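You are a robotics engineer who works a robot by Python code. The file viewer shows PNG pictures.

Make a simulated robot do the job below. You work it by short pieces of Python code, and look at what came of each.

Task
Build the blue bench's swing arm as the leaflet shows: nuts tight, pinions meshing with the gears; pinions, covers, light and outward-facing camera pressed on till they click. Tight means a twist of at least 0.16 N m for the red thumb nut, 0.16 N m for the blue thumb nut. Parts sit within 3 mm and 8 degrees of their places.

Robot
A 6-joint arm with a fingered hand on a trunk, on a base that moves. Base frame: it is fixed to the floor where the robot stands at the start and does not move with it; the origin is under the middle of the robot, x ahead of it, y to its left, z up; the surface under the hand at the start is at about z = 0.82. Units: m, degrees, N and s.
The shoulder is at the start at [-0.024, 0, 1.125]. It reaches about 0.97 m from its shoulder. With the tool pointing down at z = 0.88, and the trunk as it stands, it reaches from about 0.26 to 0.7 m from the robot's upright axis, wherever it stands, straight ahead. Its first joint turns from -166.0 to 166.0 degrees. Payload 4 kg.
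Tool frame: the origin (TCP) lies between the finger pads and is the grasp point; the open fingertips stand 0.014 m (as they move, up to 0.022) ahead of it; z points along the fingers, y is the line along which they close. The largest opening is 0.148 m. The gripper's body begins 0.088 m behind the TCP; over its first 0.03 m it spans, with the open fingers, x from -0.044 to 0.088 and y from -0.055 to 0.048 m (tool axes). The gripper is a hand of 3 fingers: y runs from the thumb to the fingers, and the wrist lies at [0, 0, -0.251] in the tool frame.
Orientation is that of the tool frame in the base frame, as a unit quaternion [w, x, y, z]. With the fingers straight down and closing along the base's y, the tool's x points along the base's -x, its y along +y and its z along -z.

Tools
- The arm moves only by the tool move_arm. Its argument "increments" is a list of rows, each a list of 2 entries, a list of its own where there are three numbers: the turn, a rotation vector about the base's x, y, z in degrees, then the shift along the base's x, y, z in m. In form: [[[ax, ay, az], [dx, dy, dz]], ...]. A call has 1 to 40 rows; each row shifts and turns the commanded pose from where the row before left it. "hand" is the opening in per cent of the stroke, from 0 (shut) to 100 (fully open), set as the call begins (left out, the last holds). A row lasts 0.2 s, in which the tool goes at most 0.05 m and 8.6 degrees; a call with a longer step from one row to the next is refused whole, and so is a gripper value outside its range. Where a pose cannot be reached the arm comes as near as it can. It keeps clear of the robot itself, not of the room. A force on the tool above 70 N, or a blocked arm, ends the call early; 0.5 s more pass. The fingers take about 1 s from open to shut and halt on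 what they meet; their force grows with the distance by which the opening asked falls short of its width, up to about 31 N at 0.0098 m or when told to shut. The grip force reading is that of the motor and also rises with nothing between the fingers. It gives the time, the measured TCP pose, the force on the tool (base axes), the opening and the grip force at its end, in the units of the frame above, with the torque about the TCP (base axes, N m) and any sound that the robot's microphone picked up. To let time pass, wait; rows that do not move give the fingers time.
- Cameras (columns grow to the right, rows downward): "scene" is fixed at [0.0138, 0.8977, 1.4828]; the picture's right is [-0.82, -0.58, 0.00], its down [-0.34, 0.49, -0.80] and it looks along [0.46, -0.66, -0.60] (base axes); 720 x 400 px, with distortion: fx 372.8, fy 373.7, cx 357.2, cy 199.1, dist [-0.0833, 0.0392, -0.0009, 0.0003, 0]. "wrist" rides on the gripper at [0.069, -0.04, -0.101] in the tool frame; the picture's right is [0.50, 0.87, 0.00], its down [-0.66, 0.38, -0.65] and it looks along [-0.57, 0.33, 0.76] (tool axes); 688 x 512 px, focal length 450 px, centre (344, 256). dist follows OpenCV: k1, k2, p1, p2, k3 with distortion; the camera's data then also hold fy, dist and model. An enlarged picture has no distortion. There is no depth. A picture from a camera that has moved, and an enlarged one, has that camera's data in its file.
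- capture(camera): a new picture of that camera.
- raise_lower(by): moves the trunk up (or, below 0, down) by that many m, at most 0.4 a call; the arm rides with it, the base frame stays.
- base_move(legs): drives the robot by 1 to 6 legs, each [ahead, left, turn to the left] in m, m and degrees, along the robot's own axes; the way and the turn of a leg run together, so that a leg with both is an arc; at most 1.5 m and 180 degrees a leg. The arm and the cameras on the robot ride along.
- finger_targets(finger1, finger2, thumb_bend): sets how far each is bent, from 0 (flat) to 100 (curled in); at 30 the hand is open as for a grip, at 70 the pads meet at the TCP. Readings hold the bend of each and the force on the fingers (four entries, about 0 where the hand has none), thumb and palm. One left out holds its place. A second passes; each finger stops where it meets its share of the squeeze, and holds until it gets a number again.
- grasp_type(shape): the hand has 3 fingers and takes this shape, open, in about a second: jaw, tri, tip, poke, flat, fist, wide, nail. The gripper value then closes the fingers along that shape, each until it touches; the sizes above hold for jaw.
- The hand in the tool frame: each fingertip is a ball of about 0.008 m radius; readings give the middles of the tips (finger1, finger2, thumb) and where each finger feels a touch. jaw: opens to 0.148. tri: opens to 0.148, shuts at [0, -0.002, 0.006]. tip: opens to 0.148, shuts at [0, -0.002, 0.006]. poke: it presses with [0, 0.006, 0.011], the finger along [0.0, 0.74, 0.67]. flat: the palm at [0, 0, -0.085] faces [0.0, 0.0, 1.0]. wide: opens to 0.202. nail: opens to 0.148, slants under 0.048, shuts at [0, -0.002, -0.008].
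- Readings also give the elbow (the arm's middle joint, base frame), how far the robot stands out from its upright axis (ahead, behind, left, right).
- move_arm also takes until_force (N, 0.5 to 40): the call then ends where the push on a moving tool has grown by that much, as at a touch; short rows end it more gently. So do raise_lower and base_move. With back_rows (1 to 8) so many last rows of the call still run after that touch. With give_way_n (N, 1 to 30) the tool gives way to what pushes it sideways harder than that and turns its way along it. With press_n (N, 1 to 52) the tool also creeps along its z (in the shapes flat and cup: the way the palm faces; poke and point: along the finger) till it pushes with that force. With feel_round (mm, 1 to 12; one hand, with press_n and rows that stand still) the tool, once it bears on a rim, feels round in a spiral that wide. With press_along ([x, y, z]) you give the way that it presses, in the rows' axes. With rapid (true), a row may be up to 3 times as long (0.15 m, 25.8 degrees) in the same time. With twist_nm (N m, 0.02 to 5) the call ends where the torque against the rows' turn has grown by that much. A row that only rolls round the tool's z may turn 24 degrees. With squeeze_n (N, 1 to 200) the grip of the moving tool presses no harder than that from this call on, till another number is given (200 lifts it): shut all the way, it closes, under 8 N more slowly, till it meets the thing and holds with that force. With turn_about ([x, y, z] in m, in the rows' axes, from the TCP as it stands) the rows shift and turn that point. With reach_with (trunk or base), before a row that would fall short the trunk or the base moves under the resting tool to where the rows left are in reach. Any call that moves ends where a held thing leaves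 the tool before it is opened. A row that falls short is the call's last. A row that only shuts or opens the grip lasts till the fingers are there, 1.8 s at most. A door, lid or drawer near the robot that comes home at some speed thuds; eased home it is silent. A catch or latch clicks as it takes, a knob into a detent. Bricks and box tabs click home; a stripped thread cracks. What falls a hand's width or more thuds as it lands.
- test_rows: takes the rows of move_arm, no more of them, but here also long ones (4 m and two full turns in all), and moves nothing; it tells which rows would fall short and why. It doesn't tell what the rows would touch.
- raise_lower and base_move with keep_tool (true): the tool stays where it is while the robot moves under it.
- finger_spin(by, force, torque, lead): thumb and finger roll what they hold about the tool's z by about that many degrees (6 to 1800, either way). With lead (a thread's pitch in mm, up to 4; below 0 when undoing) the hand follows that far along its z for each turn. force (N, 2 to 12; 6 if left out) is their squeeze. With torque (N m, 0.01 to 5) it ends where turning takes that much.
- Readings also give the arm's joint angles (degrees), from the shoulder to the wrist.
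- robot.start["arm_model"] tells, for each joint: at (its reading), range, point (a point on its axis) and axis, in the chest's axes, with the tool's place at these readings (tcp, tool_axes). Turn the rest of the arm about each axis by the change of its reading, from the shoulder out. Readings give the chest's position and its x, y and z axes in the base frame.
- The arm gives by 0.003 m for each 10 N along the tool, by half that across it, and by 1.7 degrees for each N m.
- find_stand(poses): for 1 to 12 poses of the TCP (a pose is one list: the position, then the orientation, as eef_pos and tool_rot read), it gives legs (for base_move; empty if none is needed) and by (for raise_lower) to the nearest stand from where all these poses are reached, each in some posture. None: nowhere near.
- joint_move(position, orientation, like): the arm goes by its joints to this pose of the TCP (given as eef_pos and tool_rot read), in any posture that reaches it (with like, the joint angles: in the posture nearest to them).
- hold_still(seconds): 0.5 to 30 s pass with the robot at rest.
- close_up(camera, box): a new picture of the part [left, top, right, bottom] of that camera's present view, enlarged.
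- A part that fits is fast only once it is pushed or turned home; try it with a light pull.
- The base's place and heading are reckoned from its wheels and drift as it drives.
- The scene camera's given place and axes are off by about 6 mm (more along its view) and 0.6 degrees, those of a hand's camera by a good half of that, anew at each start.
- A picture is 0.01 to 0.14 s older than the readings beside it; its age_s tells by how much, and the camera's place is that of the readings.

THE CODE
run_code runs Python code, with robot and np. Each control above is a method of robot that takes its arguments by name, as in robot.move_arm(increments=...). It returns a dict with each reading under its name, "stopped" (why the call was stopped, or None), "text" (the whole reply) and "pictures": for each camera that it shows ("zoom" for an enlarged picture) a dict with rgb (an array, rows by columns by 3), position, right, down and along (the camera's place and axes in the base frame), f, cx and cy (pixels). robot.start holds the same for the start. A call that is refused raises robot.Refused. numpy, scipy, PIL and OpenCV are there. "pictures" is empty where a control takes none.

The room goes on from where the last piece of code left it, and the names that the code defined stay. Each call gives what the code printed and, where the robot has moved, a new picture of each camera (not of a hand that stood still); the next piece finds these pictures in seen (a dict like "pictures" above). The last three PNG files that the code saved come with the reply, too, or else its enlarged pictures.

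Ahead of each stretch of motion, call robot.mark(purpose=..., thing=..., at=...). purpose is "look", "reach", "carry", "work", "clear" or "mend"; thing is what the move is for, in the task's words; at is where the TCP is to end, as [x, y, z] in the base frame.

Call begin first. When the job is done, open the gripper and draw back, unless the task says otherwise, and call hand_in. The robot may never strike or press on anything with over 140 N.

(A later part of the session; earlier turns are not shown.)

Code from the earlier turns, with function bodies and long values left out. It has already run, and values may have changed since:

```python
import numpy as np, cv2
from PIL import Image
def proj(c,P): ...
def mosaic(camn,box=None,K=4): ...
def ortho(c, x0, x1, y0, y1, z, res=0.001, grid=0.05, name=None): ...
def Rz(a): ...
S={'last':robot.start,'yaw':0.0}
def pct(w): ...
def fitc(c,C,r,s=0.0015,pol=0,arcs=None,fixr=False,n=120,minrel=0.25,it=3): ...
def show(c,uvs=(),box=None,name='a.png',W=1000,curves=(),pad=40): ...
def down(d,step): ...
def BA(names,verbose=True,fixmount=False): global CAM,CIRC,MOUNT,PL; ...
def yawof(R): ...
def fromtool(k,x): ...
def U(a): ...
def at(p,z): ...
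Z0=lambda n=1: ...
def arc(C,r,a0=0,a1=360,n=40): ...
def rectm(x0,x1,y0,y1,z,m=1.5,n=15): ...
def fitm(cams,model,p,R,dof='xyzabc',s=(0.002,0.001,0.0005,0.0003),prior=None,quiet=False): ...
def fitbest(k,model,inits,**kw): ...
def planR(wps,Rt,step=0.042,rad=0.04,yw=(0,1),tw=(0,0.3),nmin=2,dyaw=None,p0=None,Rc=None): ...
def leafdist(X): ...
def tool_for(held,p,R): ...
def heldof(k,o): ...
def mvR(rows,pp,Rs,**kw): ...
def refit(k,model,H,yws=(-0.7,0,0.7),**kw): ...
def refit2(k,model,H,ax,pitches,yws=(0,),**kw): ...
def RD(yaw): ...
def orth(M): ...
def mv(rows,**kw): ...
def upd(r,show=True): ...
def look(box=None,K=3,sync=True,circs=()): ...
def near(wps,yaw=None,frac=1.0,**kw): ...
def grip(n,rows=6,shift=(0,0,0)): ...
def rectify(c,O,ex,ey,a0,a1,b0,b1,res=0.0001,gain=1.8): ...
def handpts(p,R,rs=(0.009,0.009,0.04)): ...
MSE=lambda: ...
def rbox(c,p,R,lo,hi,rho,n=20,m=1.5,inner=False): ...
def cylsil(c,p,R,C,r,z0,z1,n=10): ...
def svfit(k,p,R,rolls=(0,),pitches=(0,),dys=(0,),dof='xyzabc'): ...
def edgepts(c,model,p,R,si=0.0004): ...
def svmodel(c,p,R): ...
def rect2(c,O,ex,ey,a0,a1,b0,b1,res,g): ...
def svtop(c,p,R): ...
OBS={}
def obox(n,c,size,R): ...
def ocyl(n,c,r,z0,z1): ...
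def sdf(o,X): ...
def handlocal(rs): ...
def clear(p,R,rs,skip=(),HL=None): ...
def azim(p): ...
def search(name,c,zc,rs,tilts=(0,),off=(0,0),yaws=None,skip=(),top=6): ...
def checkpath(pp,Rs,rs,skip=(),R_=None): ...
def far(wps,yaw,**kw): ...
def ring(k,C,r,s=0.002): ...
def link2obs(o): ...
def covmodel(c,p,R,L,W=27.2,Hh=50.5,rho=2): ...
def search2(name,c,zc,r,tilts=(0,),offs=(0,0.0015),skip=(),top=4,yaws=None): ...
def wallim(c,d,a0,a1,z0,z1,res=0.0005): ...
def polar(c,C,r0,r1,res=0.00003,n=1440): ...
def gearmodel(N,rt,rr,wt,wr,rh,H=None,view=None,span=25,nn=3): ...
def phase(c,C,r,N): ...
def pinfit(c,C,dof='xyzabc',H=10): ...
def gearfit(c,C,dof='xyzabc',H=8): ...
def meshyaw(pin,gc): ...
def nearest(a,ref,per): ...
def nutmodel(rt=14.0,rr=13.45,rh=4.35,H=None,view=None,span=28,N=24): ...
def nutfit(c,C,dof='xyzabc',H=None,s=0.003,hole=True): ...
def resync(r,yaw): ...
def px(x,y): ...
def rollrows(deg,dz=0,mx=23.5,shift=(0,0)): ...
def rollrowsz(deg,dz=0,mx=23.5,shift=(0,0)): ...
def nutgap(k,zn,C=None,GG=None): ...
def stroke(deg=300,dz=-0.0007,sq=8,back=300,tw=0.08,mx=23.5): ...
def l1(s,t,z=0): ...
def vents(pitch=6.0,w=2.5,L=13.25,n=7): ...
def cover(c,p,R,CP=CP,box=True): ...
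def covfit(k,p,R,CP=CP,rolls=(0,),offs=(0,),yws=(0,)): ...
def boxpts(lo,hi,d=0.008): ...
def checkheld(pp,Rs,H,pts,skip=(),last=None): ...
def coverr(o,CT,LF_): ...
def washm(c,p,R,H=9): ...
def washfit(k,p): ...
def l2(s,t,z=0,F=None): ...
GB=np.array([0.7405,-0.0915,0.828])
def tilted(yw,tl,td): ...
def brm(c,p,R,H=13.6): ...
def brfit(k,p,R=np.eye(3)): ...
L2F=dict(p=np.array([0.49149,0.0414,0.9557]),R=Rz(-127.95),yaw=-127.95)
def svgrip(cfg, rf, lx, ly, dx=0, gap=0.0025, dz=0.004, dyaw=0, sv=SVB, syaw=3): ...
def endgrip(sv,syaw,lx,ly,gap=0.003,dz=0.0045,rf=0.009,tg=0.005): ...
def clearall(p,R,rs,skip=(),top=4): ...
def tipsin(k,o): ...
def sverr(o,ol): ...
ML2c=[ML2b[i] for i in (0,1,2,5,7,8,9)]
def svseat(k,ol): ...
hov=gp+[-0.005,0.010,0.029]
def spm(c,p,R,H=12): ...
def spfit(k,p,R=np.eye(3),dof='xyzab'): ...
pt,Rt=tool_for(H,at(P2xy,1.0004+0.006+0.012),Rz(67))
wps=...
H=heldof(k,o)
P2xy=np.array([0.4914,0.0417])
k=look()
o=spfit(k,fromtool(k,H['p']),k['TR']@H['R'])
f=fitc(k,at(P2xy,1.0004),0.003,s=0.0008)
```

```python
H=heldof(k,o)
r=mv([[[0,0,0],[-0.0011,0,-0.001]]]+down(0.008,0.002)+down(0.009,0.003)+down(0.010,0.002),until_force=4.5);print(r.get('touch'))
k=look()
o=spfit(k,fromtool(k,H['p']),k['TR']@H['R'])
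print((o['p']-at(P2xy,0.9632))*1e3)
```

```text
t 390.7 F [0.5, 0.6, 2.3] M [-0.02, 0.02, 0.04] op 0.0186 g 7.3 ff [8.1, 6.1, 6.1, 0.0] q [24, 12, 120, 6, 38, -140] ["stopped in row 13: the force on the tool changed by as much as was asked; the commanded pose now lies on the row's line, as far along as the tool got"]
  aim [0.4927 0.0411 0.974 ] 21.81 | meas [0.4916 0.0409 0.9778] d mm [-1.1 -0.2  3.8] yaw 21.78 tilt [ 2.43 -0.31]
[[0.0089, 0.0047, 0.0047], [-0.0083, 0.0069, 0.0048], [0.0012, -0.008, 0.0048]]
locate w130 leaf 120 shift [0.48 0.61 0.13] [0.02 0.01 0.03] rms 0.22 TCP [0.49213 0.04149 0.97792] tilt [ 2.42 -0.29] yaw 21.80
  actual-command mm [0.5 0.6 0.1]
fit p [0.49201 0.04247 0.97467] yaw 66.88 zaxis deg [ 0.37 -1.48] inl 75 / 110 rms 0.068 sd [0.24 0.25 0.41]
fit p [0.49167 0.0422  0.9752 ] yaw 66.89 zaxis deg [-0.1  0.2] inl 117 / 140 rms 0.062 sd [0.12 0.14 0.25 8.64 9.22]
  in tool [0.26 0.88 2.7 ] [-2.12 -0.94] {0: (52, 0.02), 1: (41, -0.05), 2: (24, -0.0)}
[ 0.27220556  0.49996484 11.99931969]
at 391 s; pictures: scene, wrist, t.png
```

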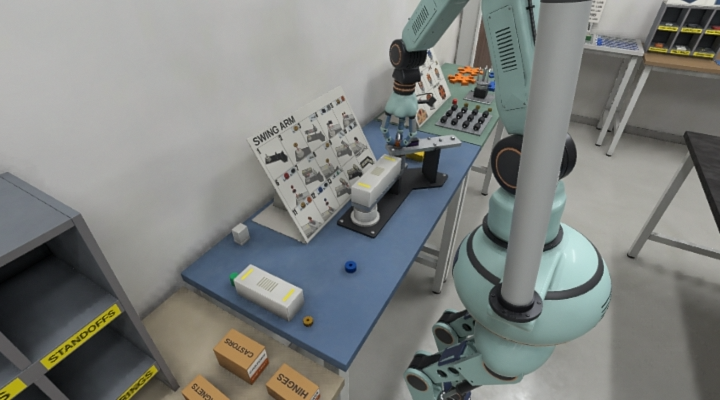

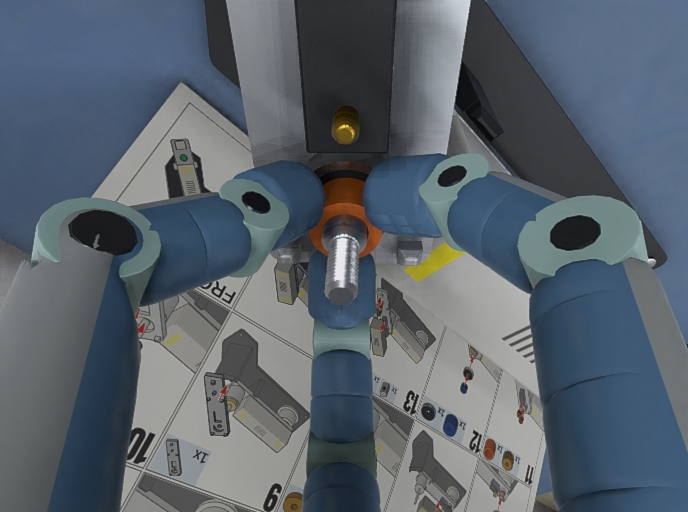

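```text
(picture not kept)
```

```python
ocyl('sp2',P2xy,0.0101,0.963,0.9752)
kk=mosaic('wrist',[290,60,405,160],6);kk['p']=k['p'];kk['R']=k['R']
sh0=l2(32.4,0,18.2,L2F)
f=fitc(kk,sh0+[0,0,0.0083],0.0019,s=0.001);print(f['C'],f['r'],f['n'],L2F['R'].T@(f['C']-at(P2xy,0.9557))*1e3)
f2=fitc(kk,sh0,0.0029,s=0.001,arcs=[(160,305)]);print(f2['C'],f2['r'],f2['n'],L2F['R'].T@(f2['C']-at(P2xy,0.9557))*1e3)
show(kk,[f['uv'],f2['uv']],name='a.png',W=600)
for n in ('w99','w102'):
    f3=fitc(CAM[n],[0.364,0.588,0.830],0.0032,s=0.004);print(n,f3['C'],f3['r'],f3['n'])
PINA=f3['C'];ocyl('pinA',PINA,0.0105,0.82,0.83)
for yw in (-90,-70,-55,-38,-20): print(yw,clearall(at(PINA,0.8355),RD(yw),[0.023]*3,('pinA',),2))
```

```text
[0.47108643 0.0168503  0.9822    ] 0.0023119331561487033 79 [32.08748089 -0.73631502 26.5       ]
[0.47139865 0.01684835 0.9739    ] 0.0030391483177805265 48 [31.89701488 -0.48891444 18.2       ]
w99 [0.36551027 0.58709819 0.83      ] 0.003229214120307593 100
w102 [0.36580517 0.5873853  0.83      ] 0.0032530641854210244 120
-90 [(4.7, 'cover2', 'f0'), (6.7, 'cover2', 'f1')]
-70 [(-9.3, 'cover2', 'f1'), (16.7, 'cover2', 'f0')]
-55 [(-16.5, 'cover2', 'f1'), (24.0, 'cover2', 'f0')]
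-38 [(-20.0, 'cover2', 'f1'), (30.7, 'cover2', 'f0')]
-20 [(-20.1, 'cover2', 'f1'), (35.0, 'cover2', 'f2')]
at 391 s; pictures: a.png
```

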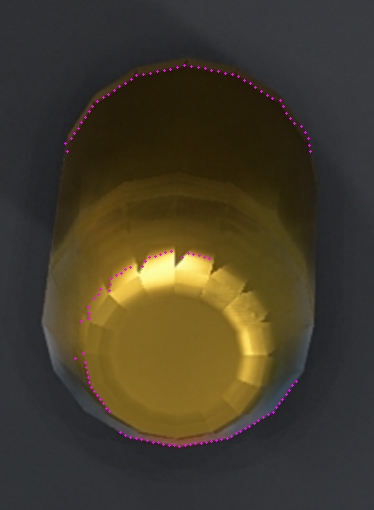

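```python
SH2=np.array([0.4712,0.01685,0.9739]);PINA=np.array([0.3656,0.5872,0.830]);ocyl('pinA',PINA,0.0105,0.82,0.83)
search2('pinA',PINA,0.8295,0.023,tilts=(0,3),offs=(0,),top=6)
tiles=[]
C2=np.array([0.473,0.593,0.8705])
for n,c in CAM.items():
    if 'rgb' not in c: continue
    X=C2-[0.05,0.006,0];uv=proj(c,X);d=(X-c['p'])@c['R'][2]
    if d>0 and 10<uv[0]<c['rgb'].shape[1]-10 and 10<uv[1]<c['rgb'].shape[0]-10 and d<0.4:
        im=ortho(c,0.35,0.58,0.54,0.65,0.8705,res=0.0005,grid=0.02);cv2.putText(im,n,(2,40),0,0.6,(255,0,0),2);tiles.append(im)
while len(tiles)%6: tiles.append(np.zeros_like(tiles[0]))
Image.fromarray(np.vstack([np.hstack(tiles[i:i+6]) for i in range(0,len(tiles),6)])).save('a.png')
```

```text
pinA tilt 0 [((0.0048, 'cover2', 'f0'), -90, 0, 0, 0), ((0.0048, 'cover2', 'f1'), 30, 0, 0, 0), ((0.0029, 'cover2', 'f1'), -85, 0, 0, 0), ((0.0028, 'cover2', 'f2'), 35, 0, 0, 0), ((0.0015, 'cover2', 'f0'), -95, 0, 0, 0), ((0.0015, 'cover2', 'f1'), 25, 0, 0, 0)]
pinA tilt 3 [((0.0055, 'cover2', 'f0'), -90, 150, 0, 0), ((0.0055, 'cover2', 'f1'), 30, 150, 0, 0), ((0.0054, 'cover2', 'f0'), -90, 180, 0, 0), ((0.0054, 'cover2', 'f1'), 30, 180, 0, 0), ((0.0053, 'cover2', 'f0'), -90, 120, 0, 0), ((0.0053, 'cover2', 'f1'), 30, 120, 0, 0)]
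at 391 s; pictures: a.png
```

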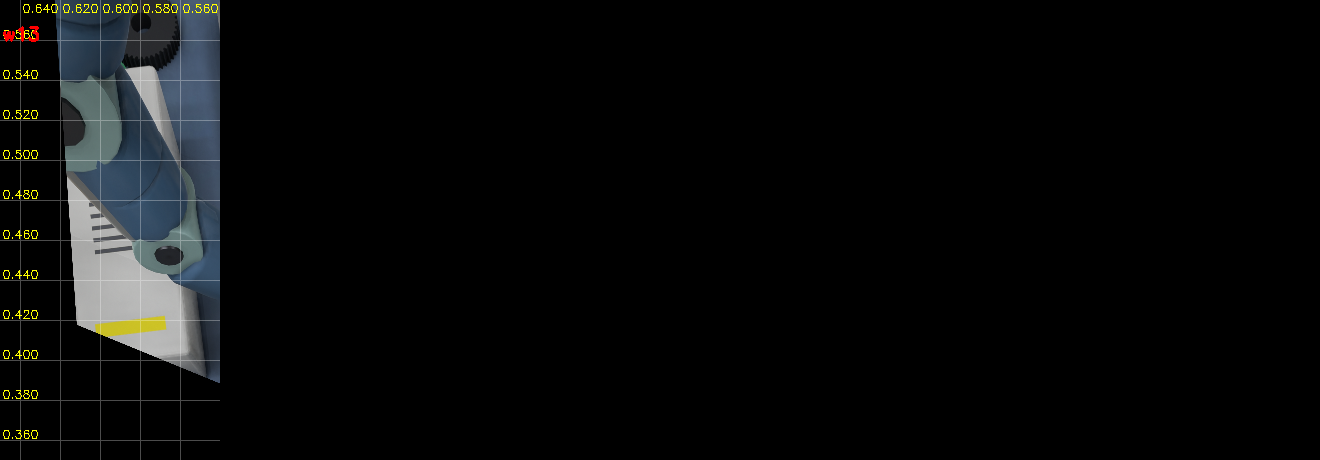

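```python
robot.mark(purpose='clear',thing='spacer',at=[0.492,0.0415,1.03])
r=mv(Z0(2)+[[[0,0,0],[0,0,d]] for d in (0.004,0.012)],hand=pct(0.0285))
hov=at(PINA,0.868)-[0.002,0,0]
robot.mark(purpose='reach',thing='pinion',at=[float(PINA[0]),float(PINA[1]),0.835])
wps=[at(S['cmd'],1.04),[0.43,0.22,1.03],[0.365,0.52,0.94],at(hov,0.895),hov]
pp,Rs=far(wps,30,rs=0.0225,test=True,step=0.04,rad=0.025,tw=(0.15,0.5),yw=(0.2,0.8))
assert checkpath(pp,Rs,[0.0225]*3,('post2','sp2'))>0.006
r=far(wps,30,step=0.04,rad=0.025,tw=(0.15,0.5),yw=(0.2,0.8))
k=look()
f=fitc(k,PINA,0.0032,s=0.003);print(f['C'])
o=pinfit(k,f['C'])
im=ortho(k,0.33,0.45,0.53,0.65,0.8705,res=0.0002,grid=0.01,name='a.png')
```

```text
t 392.5 F [0.4, -0.4, -0.3] M [0.0, 0.05, 0.01] op 0.0276 g 0.1 ff [0.0, 0.0, 0.1, 0.0] q [24, 10, 120, 6, 41, -140] []
  aim [0.4921 0.0415 0.9939] 21.8 | meas [0.4902 0.0405 0.9948] d mm [-1.9 -1.   0.9] yaw 21.73 tilt [ 2.45 -0.34]
  path clearance ((0.007, 'cover2', 'f1'), 22) of 22 rows; end (0.007, 'cover2', 'f1')
22 every row is in reach
fingertips at the last pose, as now bent (base frame): [[0.341, 0.585, 0.861], [0.374, 0.604, 0.861], [0.374, 0.566, 0.861]]
  path clearance ((0.007, 'cover2', 'f1'), 22) of 22 rows; end (0.007, 'cover2', 'f1')
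t 397.4 F [-0.3, 0.2, -0.6] M [-0.02, 0.0, 0.01] op 0.0276 g 0.1 ff [0.0, 0.0, 0.0, 0.0] q [-56, 34, 112, -12, 31, -54] []
  aim [0.3636 0.5872 0.868 ] 30.02 | meas [0.3618 0.5867 0.8675] d mm [-1.8 -0.5 -0.5] yaw 30.02 tilt [-0.08 -0.05]
locate w131 leaf 0 shift [0. 0. 0.] [0. 0. 0.] rms 0.00 TCP [0.36175 0.58673 0.86749] tilt [-0.08 -0.05] yaw 30.02
  actual-command mm [-1.8 -0.5 -0.5]
[0.3655383 0.586543  0.83     ]
fit p [0.36537 0.58627 0.83055] yaw -4.28 zaxis deg [-0.06  0.03] inl 264 / 264 rms 0.032 sd [0.13 0.2  0.41 6.93 6.96 2.79]
{0: (60, -0.01), 1: (160, -0.01), 2: (44, 0.03)} in tool [-2.96 -2.2  36.94]
at 397 s; pictures: scene, wrist, t.png, a.png
```

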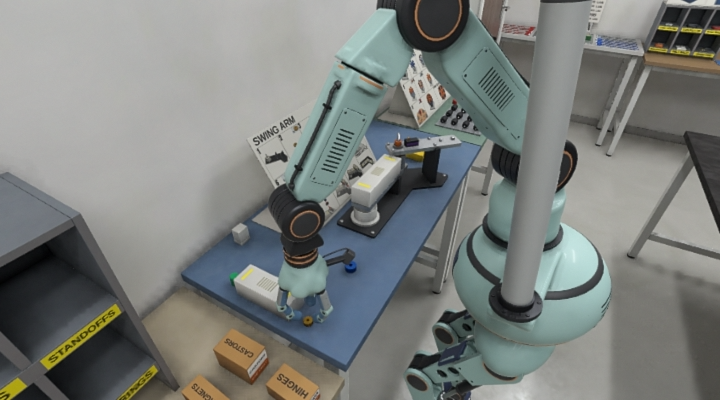

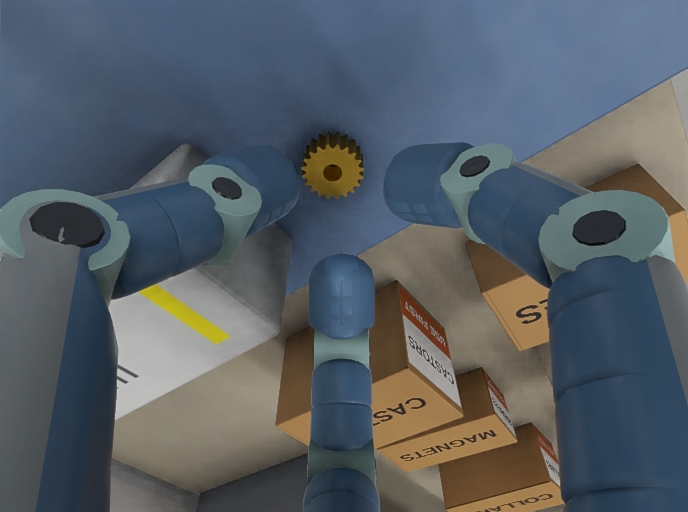

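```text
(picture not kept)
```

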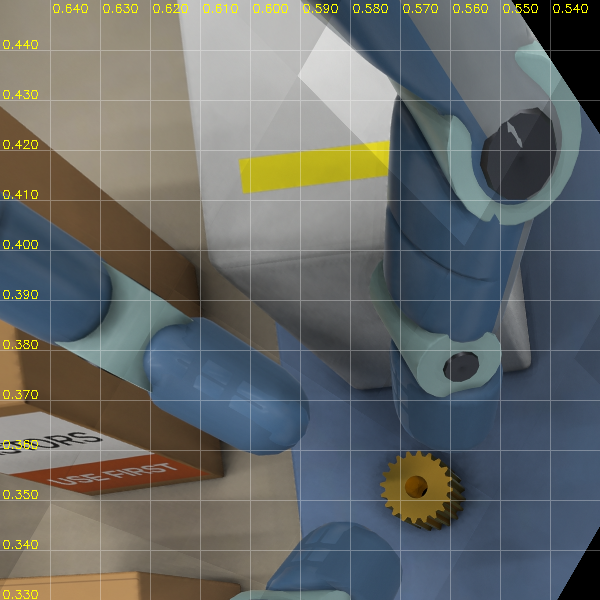

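```python
PINA=o['p'];tg=at(PINA,0.842)-[0.0012,0,0]
r=near([at(tg,0.853),tg],yaw=30,step=0.008,rad=0.004,post=down(0.009,0.0015),until_force=5)
k=look()
o=pinfit(k,fitc(k,PINA,0.0032,s=0.003)['C']);T=tipsin(k,o)
```

```text
t 400.6 F [0.8, -0.6, 0.4] M [0.03, 0.02, 0.02] op 0.0292 g 0.1 ff [0.1, 0.2, 0.4, 0.0] q [-55, 38, 111, -14, 27, -53] ["stopped in row 11: the force on the tool changed by as much as was asked; the commanded pose now lies on the row's line, as far along as the tool got"]
  aim [0.3642 0.5863 0.833 ] 30.0 | meas [0.3641 0.5857 0.8348] d mm [-0.  -0.6  1.8] yaw 30.02 tilt [-0.11 -0.02]
locate w132 leaf 0 shift [0. 0. 0.] [0. 0. 0.] rms 0.00 TCP [0.36414 0.58569 0.8348 ] tilt [-0.11 -0.02] yaw 30.02
  actual-command mm [0. 0. 0.]
fit p [0.36518 0.58672 0.83006] yaw -4.28 zaxis deg [-0.1  -0.09] inl 264 / 264 rms 0.033 sd [0.14 0.24 0.37 6.17 6.02 2.97]
{0: (60, -0.01), 1: (160, -0.01), 2: (44, 0.03)} in tool [-1.43  0.37  4.75]
  tips in part [[-22.8, -2.8, -1.7], [8.1, 18.9, -1.5], [11.9, -19.9, -1.1]]
at 401 s; pictures: scene, wrist, t.png
```

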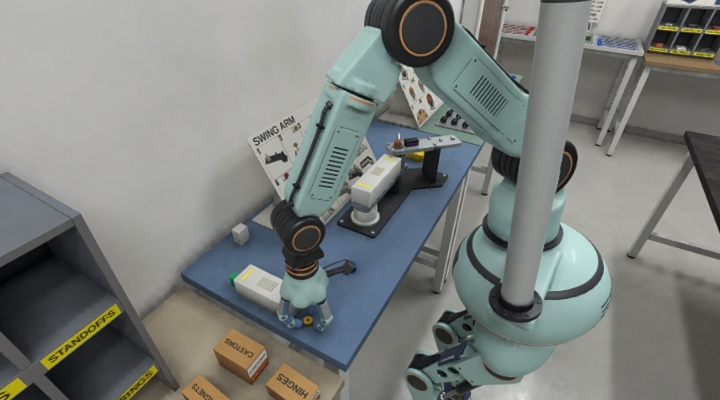

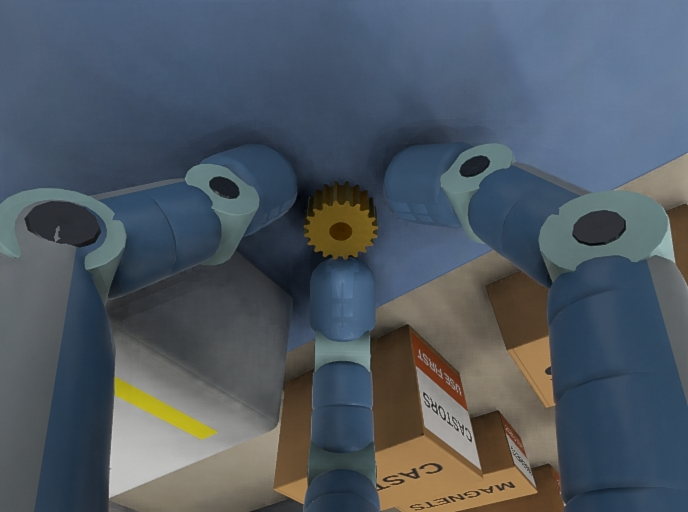

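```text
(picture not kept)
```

```python
r=grip(10,shift=(0.0006,0.0006,-0.0004))
k=look(box=[250,130,440,300],K=4)
o=pinfit(k,fitc(k,o['p'],0.0032,s=0.003)['C']);T=tipsin(k,o)
```

```text
t 402.0 F [0.8, -0.2, 0.5] M [0.0, 0.03, 0.03] op 0.0139 g 9.1 ff [6.6, 8.2, 7.4, 0.0] q [-55, 38, 111, -13, 27, -53] ['mean force: [0.18, -0.03, 0.6]']
  aim [0.3647 0.5863 0.8344] 30.02 | meas [0.3655 0.5859 0.8347] d mm [ 0.7 -0.4  0.3] yaw 29.97 tilt [-0.08 -0.02]
  tips [[0.0135, 0.0065, 0.0049], [-0.0123, 0.0088, 0.0058], [0.0007, -0.013, 0.006]] [[0.0078, 0.005, 0.0052], [-0.009, 0.0043, 0.0064], [-0.0015, -0.0075, 0.0061]]
locate w133 leaf 0 shift [0. 0. 0.] [0. 0. 0.] rms 0.00 TCP [0.36545 0.58585 0.83472] tilt [-0.08 -0.02] yaw 29.97
  actual-command mm [ 0.7 -0.4  0.3]
fit p [0.36544 0.5863  0.83012] yaw -6.02 zaxis deg [1.5 0.1] inl 233 / 286 rms 0.049 sd [0.11 0.18 0.29 6.63 6.77 3.73]
{0: (60, -0.03), 1: (108, -0.0), 2: (65, 0.0)} in tool [-0.22  0.39  4.6 ]
  tips in part [[-14.7, -3.1, -0.7], [4.9, 13.9, -1.0], [7.2, -11.4, -1.3]]
at 402 s; pictures: scene, wrist, t.png
```

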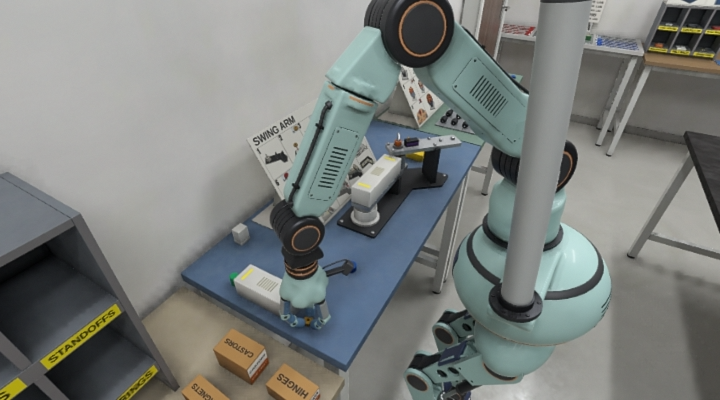

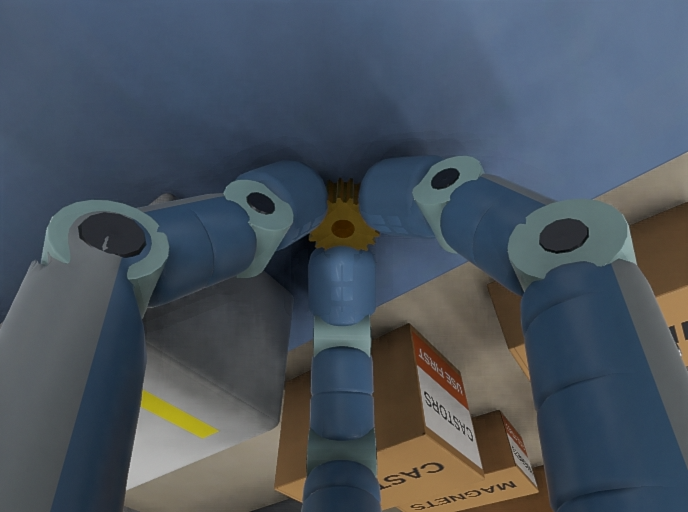

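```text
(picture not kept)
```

```python
H=heldof(k,o);OBS.pop('pinA')
pt,Rt=tool_for(H,at(SH2,0.9975),Rz(o['yaw']-68));print(pt,yawof(Rt),np.degrees(Rt[:2,2]))
wps=[at(S['cmd'],0.89)-[0.002,0,0],[0.365,0.52,0.94],[0.43,0.2,1.035],at(pt,1.04),pt]
robot.mark(purpose='carry',thing='pinion',at=[float(pt[0]),float(pt[1]),0.989])
r=far(wps,yawof(Rt),Rt=Rt,rs=0.015,step=0.038,rad=0.025,tw=(0.3,0.8),yw=(0.25,0.85),need=0.004)
k=look()
o=pinfit(k,fitc(k,fromtool(k,H['p']),0.0032,s=0.002)['C'])
print((o['p']-SH2)*1e3)
os_=svseat(k,L2F);print('shaft by servo',os_['p']+os_['R']@[0.0106,0,0],SH2)
show(k,[o['uv'],os_['uv']],curves=os_['curves'],name='a.png',pad=60);None
```

```text
[0.47073279 0.01678236 1.00209909] -38.02764955892101 [ 0.60642674 -1.28852626]
  path clearance ((0.0044, 'cover2', 'f1'), 1) of 25 rows; end (0.0087, 'sv2shaft', 'f1')
t 407.3 F [0.7, -1.4, -0.3] M [-0.03, 0.02, 0.01] op 0.0144 g 9.7 ff [7.9, 10.6, 8.6, 0.1] q [27, 10, 120, 4, 43, -82] []
  aim [0.4707 0.0168 1.0021] -38.07 | meas [0.4719 0.0174 1.001 ] d mm [ 1.2  0.6 -1.1] yaw -37.74 tilt [ 0.73 -1.29]
locate w134 leaf 60 shift [ 1.05 -0.57  0.41] [ 0.07  0.01 -0.  ] rms 0.30 TCP [0.47298 0.01684 1.00141] tilt [ 0.72 -1.23] yaw -37.74
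  actual-command mm [ 2.3  0.1 -0.7]
fit p [0.47385 0.01682 0.99736] yaw -4.60 zaxis deg [0.26 0.1 ] inl 241 / 286 rms 0.050 sd [0.21 0.04 0.28 7.49 6.16 4.01]
{0: (60, -0.02), 1: (115, -0.0), 2: (66, 0.01)} in tool [-0.6   0.56  4.06]
[ 2.65213995 -0.02637201 23.46099892]
servo in link [41.72  0.35 16.69] tilt [13.84  0.97] 86
shaft by servo [0.47306483 0.01606063 0.97052227] [0.4712  0.01685 0.9739 ]
at 407 s; pictures: scene, wrist, t.png, a.png
```

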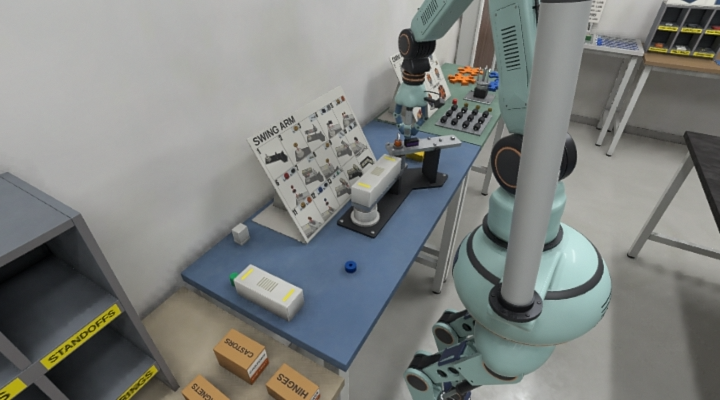

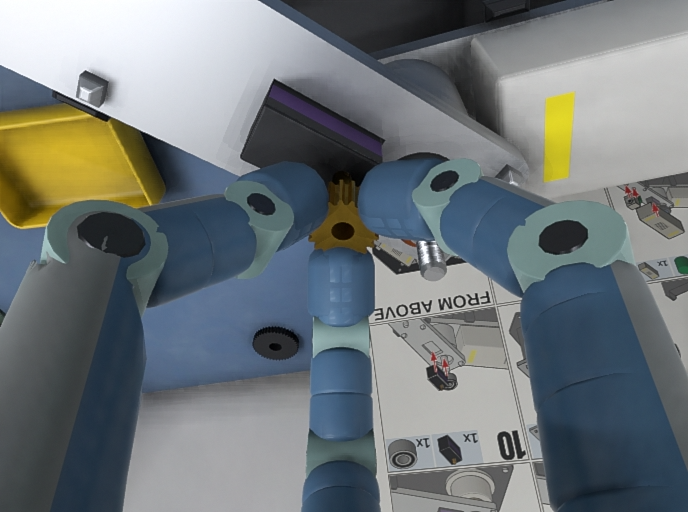

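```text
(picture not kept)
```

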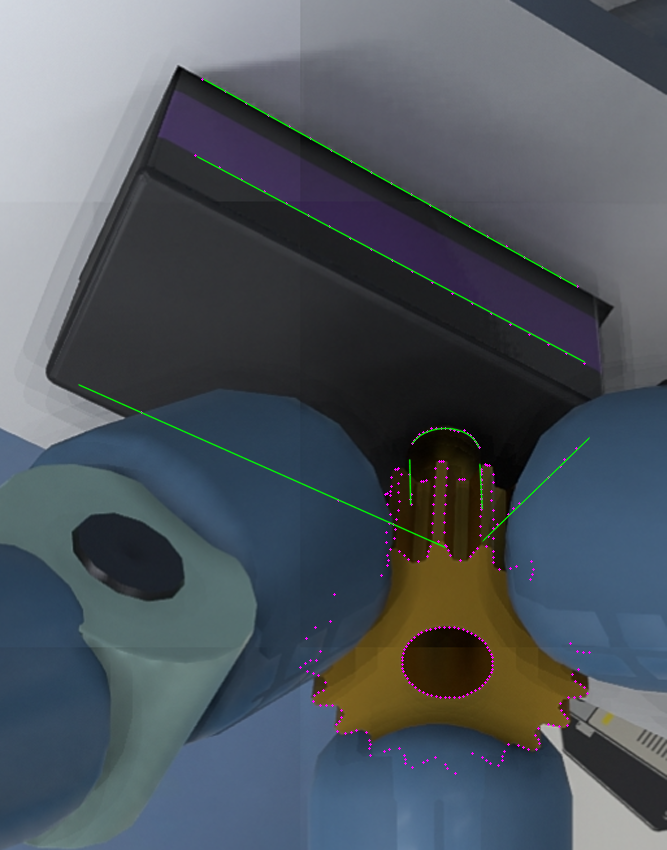

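```python
kk=mosaic('wrist',[290,130,405,215],6);kk['p']=k['p'];kk['R']=k['R']
v=np.degrees(np.arctan2(*(k['p']-SH2)[1::-1]))
f2=fitc(kk,SH2,0.003,s=0.001,arcs=[(v-70,v+70)],fixr=True);print(f2['C'],f2['r'],f2['n'])
f=fitc(k,at(P2xy,1.0004),0.003,s=0.001);print('post tip',f['C'],f['r'],f['n'])
p_=l2(42.7,-0.5,18.2,L2F);R_=Rz(L2F['yaw']+180)
os_=fitm(k,svtop(k,p_,R_),p_,R_,dof='xyz',s=(0.001,0.0005,0.0003));print(os_['p']+os_['R']@[0.0106,0,0])
ol=fitbest(k,ML2c,[(L2F['p']+[dx,dy,0],L2F['R']) for dx in (-0.001,0.001) for dy in (-0.001,0.001)],dof='xyzc',s=(0.002,0.001,0.0005,0.0003))
show(k,[os_['uv']],curves=os_['curves'],name='b.png',pad=60)
show(kk,[f2['uv']],name='a.png',pad=150,W=600);None
```

```text
[0.47162576 0.01635027 0.9739    ] 0.003 46
post tip [0.49044174 0.04145171 1.0004    ] 0.0029419614480551103 100
fit p [0.46576 0.008   0.97251] yaw 52.05 zaxis deg [0. 0.] inl 75 / 120 rms 0.074 sd [0.42 0.08 0.79]
[0.47228287 0.01636052 0.97250522]
fit p [0.49105 0.04194 0.95573] yaw -127.62 zaxis deg [0. 0.] inl 109 / 233 rms 0.040 sd [0.06 0.05 0.14 0.66]
at 407 s; pictures: b.png, a.png
```

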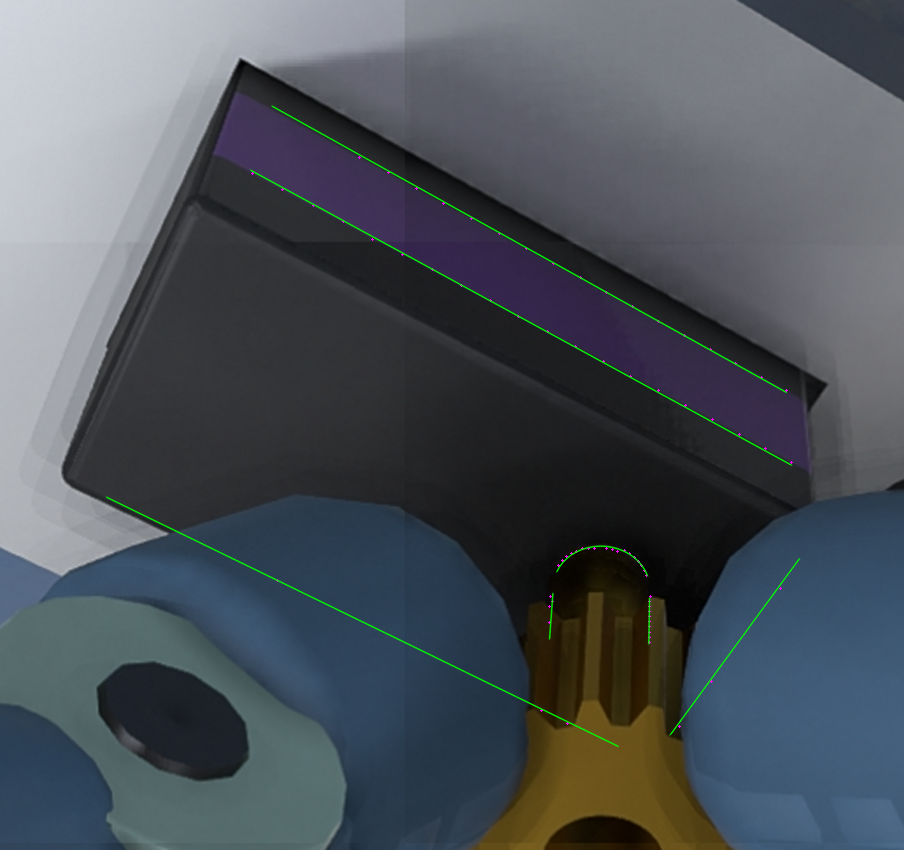

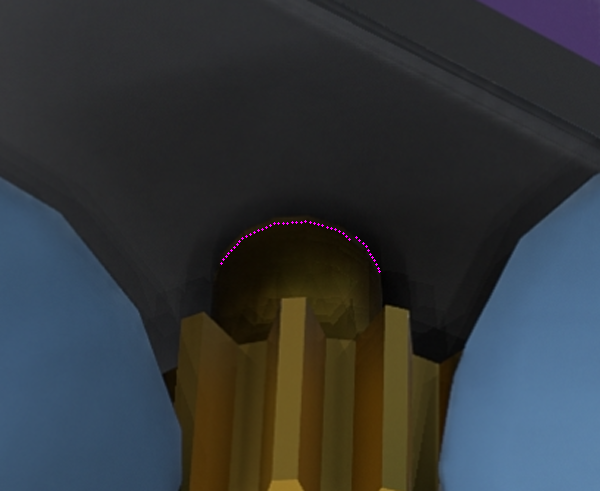

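```python
H=heldof(k,o)
r=mv([[[0,0,0],[-0.0016,-0.0003,-0.0032]]]+Z0(1),until_force=2.5)
k=look()
o=pinfit(k,fitc(k,fromtool(k,H['p']),0.0032,s=0.002)['C'])
ol=fitbest(k,ML2c,[(ol['p']+[dx,dy,0],ol['R']) for dx in (-0.001,0.001) for dy in (-0.001,0.001)],dof='xyzc',s=(0.002,0.001,0.0005,0.0003))
SHL=np.array([-0.0196,-0.02555,0.018])
print('pinion - shaft',(o['p']-(ol['p']+SHL))*1e3)
```

```text
t 407.9 F [-0.2, -0.2, 0.2] M [-0.02, 0.02, 0.02] op 0.0144 g 10.3 ff [7.9, 10.6, 8.6, 0.1] q [28, 10, 120, 4, 42, -82] []
  aim [0.4714 0.0165 0.9982] -37.74 | meas [0.4697 0.0166 0.9992] d mm [-1.7  0.   0.9] yaw -37.78 tilt [ 0.75 -1.23]
locate w135 leaf 57 shift [ 1.14 -0.22 -0.6 ] [-0.    0.03  0.01] rms 0.31 TCP [0.4708  0.01635 0.99856] tilt [ 0.71 -1.24] yaw -37.77
  actual-command mm [ 1.  -0.1 -0.1]
fit p [0.47164 0.01634 0.99455] yaw -4.68 zaxis deg [0.43 0.17] inl 240 / 286 rms 0.054 sd [0.24 0.05 0.32 8.06 6.55 4.66]
{0: (60, -0.01), 1: (114, -0.01), 2: (66, 0.02)} in tool [-0.58  0.54  4.02]
fit p [0.49099 0.04198 0.95582] yaw -127.63 zaxis deg [0. 0.] inl 113 / 233 rms 0.054 sd [0.06 0.05 0.16 0.81]
pinion - shaft [ 0.24490768 -0.09221381 20.72592853]
at 408 s; pictures: scene, wrist, t.png
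```

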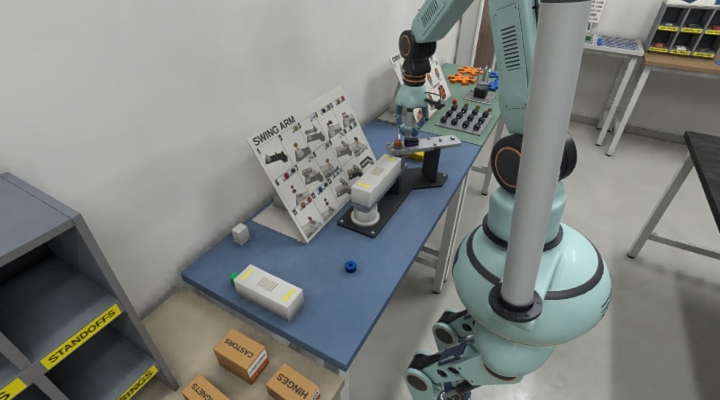

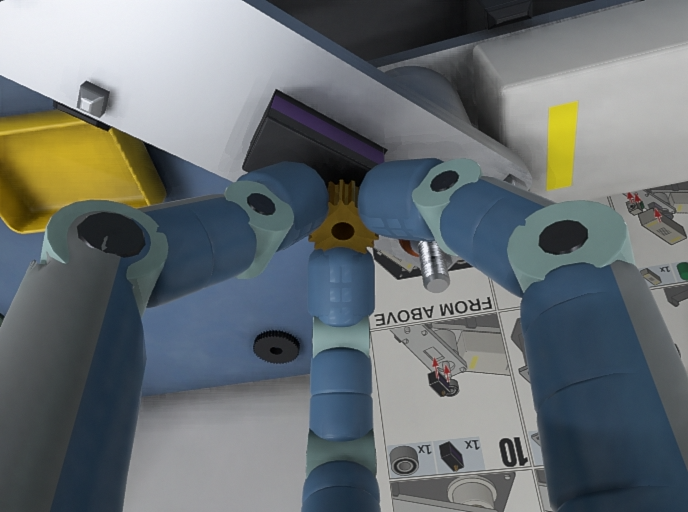

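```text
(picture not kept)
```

```python
H=heldof(k,o)
robot.mark(purpose='work',thing='pinion',at=[0.4708,0.0164,0.989])
r=mv(down(0.0135,0.0012),until_force=8);print(r.get('touch'))
k=look()
o=pinfit(k,fitc(k,fromtool(k,H['p']),0.0032,s=0.001)['C'])
ol=fitbest(k,ML2c,[(ol['p']+[dx,dy,0],ol['R']) for dx in (-0.001,0.001) for dy in (-0.001,0.001)],dof='xyzc',s=(0.002,0.001,0.0005,0.0003))
print('pinion - shaft',(o['p']-(ol['p']+SHL))*1e3)
```

```text
t 411.1 F [-1.0, -1.0, 0.9] M [0.0, 0.02, -0.02] op 0.0149 g 10.1 ff [8.1, 10.7, 8.4, 0.0] q [28, 11, 121, 4, 41, -82] ['heard: snap', "stopped in row 12: the force on the tool changed by as much as was asked; the commanded pose now lies on the row's line, as far along as the tool got"]
  aim [0.4708 0.0164 0.9851] -37.77 | meas [0.4707 0.016  0.9897] d mm [-0.1 -0.4  4.6] yaw -37.74 tilt [ 0.63 -1.32]
[[0.0068, 0.0065, 0.0062], [-0.008, 0.0055, 0.0051], [-0.0008, -0.0072, 0.0048]]
locate w136 leaf 50 shift [ 0.36  0.44 -0.3 ] [ 0.02  0.02 -0.  ] rms 0.28 TCP [0.47109 0.01642 0.9894 ] tilt [ 0.61 -1.29] yaw -37.74
  actual-command mm [ 0.4  0.4 -0.3]
fit p [0.47181 0.01661 0.98541] yaw -3.94 zaxis deg [-0.04  0.36] inl 237 / 286 rms 0.053 sd [0.22 0.05 0.3  8.07 7.04 4.48]
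{0: (60, -0.02), 1: (113, -0.01), 2: (64, 0.02)} in tool [-0.37  0.64  3.99]
fit p [0.49122 0.04201 0.95598] yaw -127.60 zaxis deg [0. 0.] inl 116 / 233 rms 0.056 sd [0.06 0.05 0.14 0.84]
pinion - shaft [ 0.19371256  0.14704117 11.43279379]
at 411 s; pictures: scene, wrist, t.png
```

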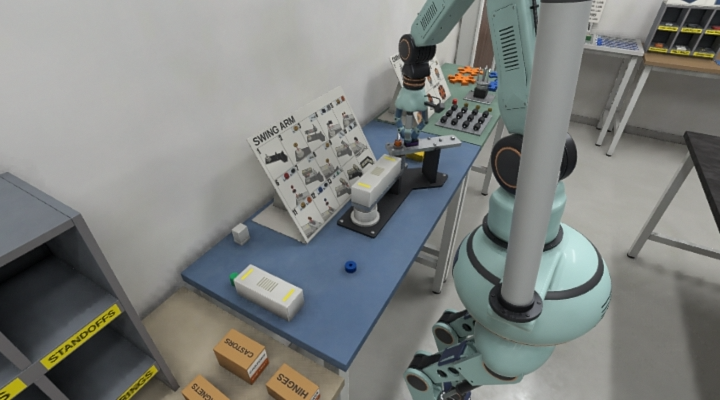

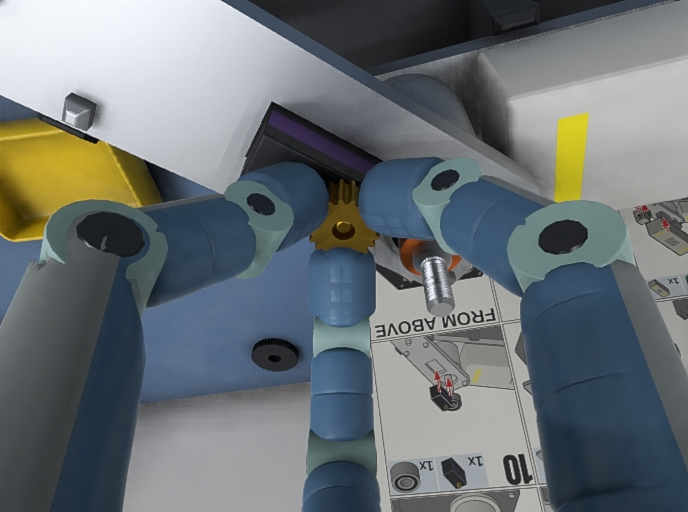

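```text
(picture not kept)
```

```python
robot.mark(purpose='clear',thing='pinion',at=[0.471,0.0164,1.03])
r=mv(Z0(2)+[[[0,0,0],[0,0,d]] for d in (0.004,0.010,0.010)],hand=pct(0.034))
k=look()
P2=pinfit(k,fitc(k,o['p'],0.0032,s=0.0015)['C'])
ol=fitbest(k,ML2c,[(ol['p']+[dx,dy,0],ol['R']) for dx in (-0.001,0.001) for dy in (-0.001,0.001)],dof='xyzc',s=(0.002,0.001,0.0005,0.0003))
print('pinion - shaft',(P2['p']-(ol['p']+SHL))*1e3)
f=fitc(k,at(P2xy,1.0004),0.003,s=0.001);print('post tip',f['C'],f['r'],f['n'])
ocyl('pin2',P2['p'],0.0105,0.974,0.9853)
for yw in (-38,-20,0,10,22,35): print(yw,clearall(at(GB,0.835),RD(yw),[0.037]*3,('gearB',),2))
print(robot.test_rows(increments=[[[0,0,45],[float(x) for x in at(GB,0.833)-S['cmd']]]])['text'])
```

```text
t 413.2 F [0.2, 0.7, -0.1] M [-0.01, 0.01, -0.02] op 0.0344 g 0.1 ff [0.0, 0.0, 0.0, 0.0] q [28, 8, 120, 4, 44, -82] []
  aim [0.4711 0.0164 1.0134] -37.74 | meas [0.4677 0.0173 1.0119] d mm [-3.4  0.9 -1.5] yaw -37.71 tilt [ 0.78 -1.26]
locate w137 leaf 66 shift [ 1.63 -0.16  0.07] [ 0.   -0.02 -0.02] rms 0.26 TCP [0.46932 0.01713 1.01201] tilt [ 0.8  -1.26] yaw -37.73
  actual-command mm [-1.5  1.  -1.6]
fit p [0.47202 0.01677 0.98513] yaw -3.20 zaxis deg [ 0.12 -0.13] inl 285 / 286 rms 0.038 sd [0.22 0.04 0.34 6.84 5.9  3.09]
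{0: (60, -0.02), 1: (159, -0.01), 2: (66, 0.01)} in tool [-1.7   1.61 26.91]
fit p [0.49116 0.04193 0.95558] yaw -127.59 zaxis deg [0. 0.] inl 116 / 233 rms 0.056 sd [0.07 0.05 0.14 0.64]
pinion - shaft [ 0.46594893  0.38918963 11.55349564]
post tip [0.49046198 0.04139777 1.0004    ] 0.0029369723965011786 101
-38 [(6.6, 'wall', 'f1'), (27.9, 'wall', 'body')]
-20 [(4.6, 'wall', 'f1'), (28.1, 'wall', 'body')]
0 [(9.3, 'wall', 'f1'), (28.1, 'wall', 'body')]
10 [(14.1, 'wall', 'f1'), (27.9, 'wall', 'body')]
22 [(21.9, 'wall', 'f1'), (27.9, 'wall', 'body')]
35 [(28.1, 'wall', 'body'), (28.8, 'wall', 'wrist')]
every row is in reach
fingertips at the last pose, as now bent (base frame): [[0.718, -0.083, 0.827], [0.761, -0.077, 0.828], [0.744, -0.118, 0.828]]
at 413 s; pictures: scene, wrist, t.png
```

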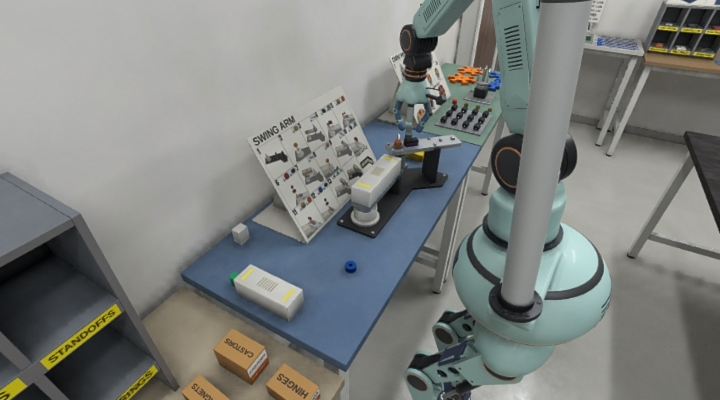

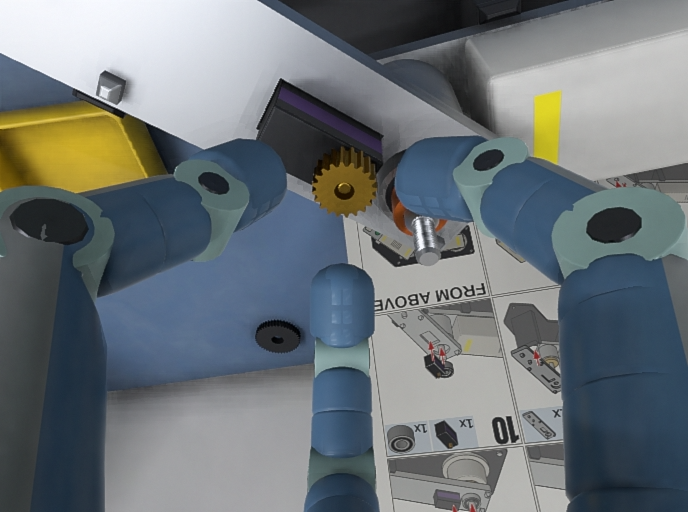

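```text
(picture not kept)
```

```python
L2F=dict(p=np.array([0.4912,0.0418,0.9557]),R=Rz(-127.65),yaw=-127.65)
hov=at(GB,0.866)
wps=[at(S['cmd'],1.04),[0.59,-0.10,1.0],at(hov,0.91)+[-0.015,-0.004,0],hov]
robot.mark(purpose='reach',thing='gear',at=[float(GB[0]),float(GB[1]),0.834])
r=far(wps,22,rs=0.037,step=0.036,rad=0.03,yw=(0.2,0.8),hand=pct(0.058),need=0.006)
k=look()
o=gearfit(k,fitc(k,GB,0.0063,s=0.003)['C'])
```

```text
path clearance ((0.0183, 'post2', 'f0'), 4) of 16 rows; end (0.0219, 'wall', 'f1')
t 416.7 F [0.0, 0.5, 0.8] M [0.0, 0.01, 0.0] op 0.0576 g 0.0 ff [0.0, 0.1, 0.1, 0.0] q [25, 65, 40, 4, 68, -138] []
  aim [ 0.7405 -0.0915  0.866 ] 22.01 | meas [ 0.7383 -0.0907  0.863 ] d mm [-2.2  0.8 -3. ] yaw 21.87 tilt [0.04 0.06]
locate w138 leaf 0 shift [0. 0. 0.] [0. 0. 0.] rms 0.00 TCP [ 0.73828 -0.09067  0.86305] tilt [0.04 0.06] yaw 21.87
  actual-command mm [-2.2  0.8 -3. ]
fit p [ 0.73899 -0.09299  0.82732] yaw 5.23 zaxis deg [-0.11 -0.  ] inl 539 / 544 rms 0.032 sd [0.05 0.05 0.12 2.25 2.25 0.76]
{0: (60, 0.01), 1: (350, -0.01), 2: (129, 0.02)} in tool [ 0.24 -2.44 35.73]
at 417 s; pictures: scene, wrist, t.png
```

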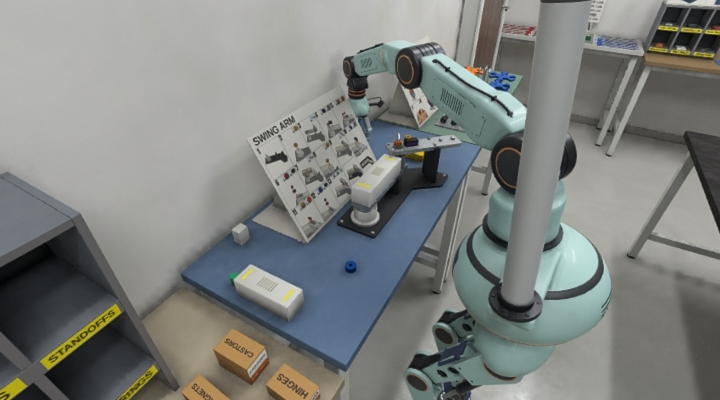

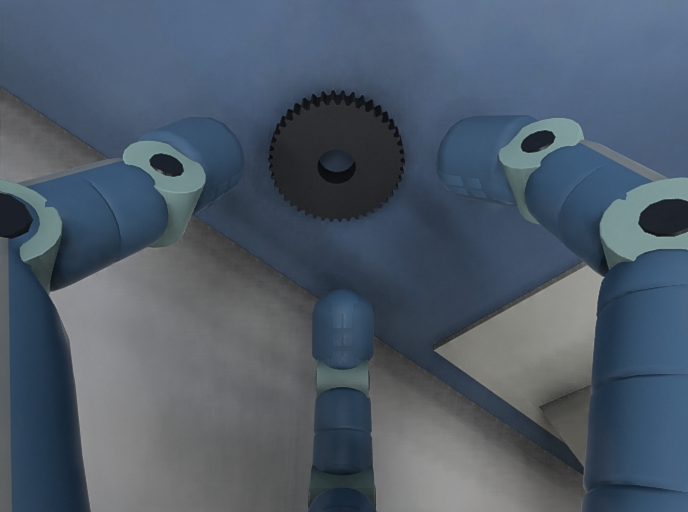

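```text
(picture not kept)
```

```python
GBo=o;tg=at(o['p'],0.841)
r=near([at(tg,0.85),tg],yaw=22,step=0.008,rad=0.004,post=down(0.0105,0.0015),until_force=7)
k=look()
o=gearfit(k,fitc(k,at(o['p'],0.828),0.0063,s=0.003)['C']);T=tipsin(k,o)
```

```text
t 419.4 F [-0.8, -0.1, 3.3] M [-0.02, 0.13, -0.01] op 0.058 g 0.0 ff [2.9, 0.0, 0.5, 0.0] q [25, 68, 37, 4, 68, -138] []
  aim [ 0.739  -0.093   0.8305] 22.0 | meas [ 0.7403 -0.0939  0.8346] d mm [ 1.3 -0.9  4.1] yaw 21.86 tilt [-0.09  0.02]
locate w139 leaf 0 shift [0. 0. 0.] [0. 0. 0.] rms 0.00 TCP [ 0.74032 -0.09392  0.83464] tilt [-0.09  0.02] yaw 21.86
  actual-command mm [-0.2 -0.4  2.1]
fit p [ 0.73987 -0.09269  0.82791] yaw -2.90 zaxis deg [0.03 0.06] inl 540 / 544 rms 0.033 sd [0.05 0.06 0.1  1.77 1.8  0.77]
{0: (60, 0.01), 1: (350, -0.01), 2: (130, 0.02)} in tool [-0.05  1.3   6.73]
  tips in part [[-36.5, 2.8, 0.9], [22.2, 28.5, 0.3], [15.9, -34.8, 1.3]]
at 419 s; pictures: scene, wrist, t.png
```

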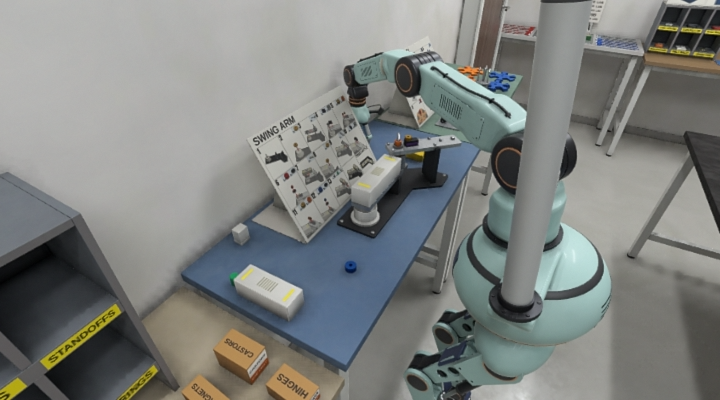

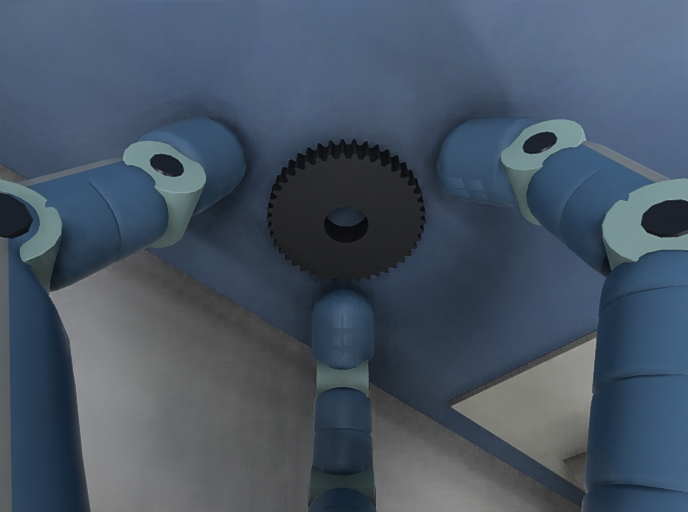

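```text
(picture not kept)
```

```python
r=mv([[[0,0,0],[0,0,-0.0005]],[[0,0,0],[0,0,-0.0015]],[[0,0,0],[0,0,-0.0012]]],hand=pct(0.049))
r=grip(5,rows=7)
k=look(box=[230,110,460,320],K=4)
o=gearfit(k,fitc(k,at(o['p'],0.828),0.0063,s=0.003)['C']);T=tipsin(k,o)
```

```text
t 420.5 F [-0.6, 0.5, 8.9] M [-0.05, 0.03, -0.01] op 0.0471 g 0.6 ff [3.3, 2.0, 4.4, 0.1] q [25, 69, 37, 3, 67, -138] []
  aim [ 0.7403 -0.0939  0.8314] 21.86 | meas [ 0.7411 -0.0923  0.8331] d mm [0.8 1.6 1.7] yaw 21.79 tilt [ 0.14 -0.04]
t 422.1 F [-0.3, -1.1, 8.8] M [-0.1, -0.02, 0.02] op 0.0442 g 4.7 ff [4.8, 3.3, 6.3, 0.0] q [25, 69, 37, 3, 67, -138] ['mean force: [-0.11, -0.59, 8.89]']
  aim [ 0.7405 -0.0934  0.8319] 21.84 | meas [ 0.7412 -0.0929  0.8331] d mm [0.7 0.5 1.2] yaw 21.79 tilt [ 0.17 -0.13]
  tips [[0.0231, 0.0127, 0.0041], [-0.0227, 0.0134, 0.0037], [-0.0005, -0.0281, 0.0052]] [[0.0202, 0.012, 0.0097], [-0.0197, 0.0125, 0.0086], [-0.0001, -0.0265, 0.0109]]
locate w140 leaf 0 shift [0. 0. 0.] [0. 0. 0.] rms 0.00 TCP [ 0.7412  -0.09291  0.83314] tilt [ 0.17 -0.13] yaw 21.79
  actual-command mm [0.7 0.8 3.2]
fit p [ 0.74096 -0.09423  0.82776] yaw 3.62 zaxis deg [ 0.02 -0.05] inl 502 / 544 rms 0.043 sd [0.04 0.05 0.1  1.99 1.92 0.83]
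{0: (60, -0.0), 1: (311, -0.01), 2: (131, 0.02)} in tool [ 0.73 -1.12  5.38]
  tips in part [[-25.6, 6.2, 1.2], [17.7, 21.1, 1.7], [9.6, -25.3, 0.3]]
at 422 s; pictures: scene, wrist, t.png
```

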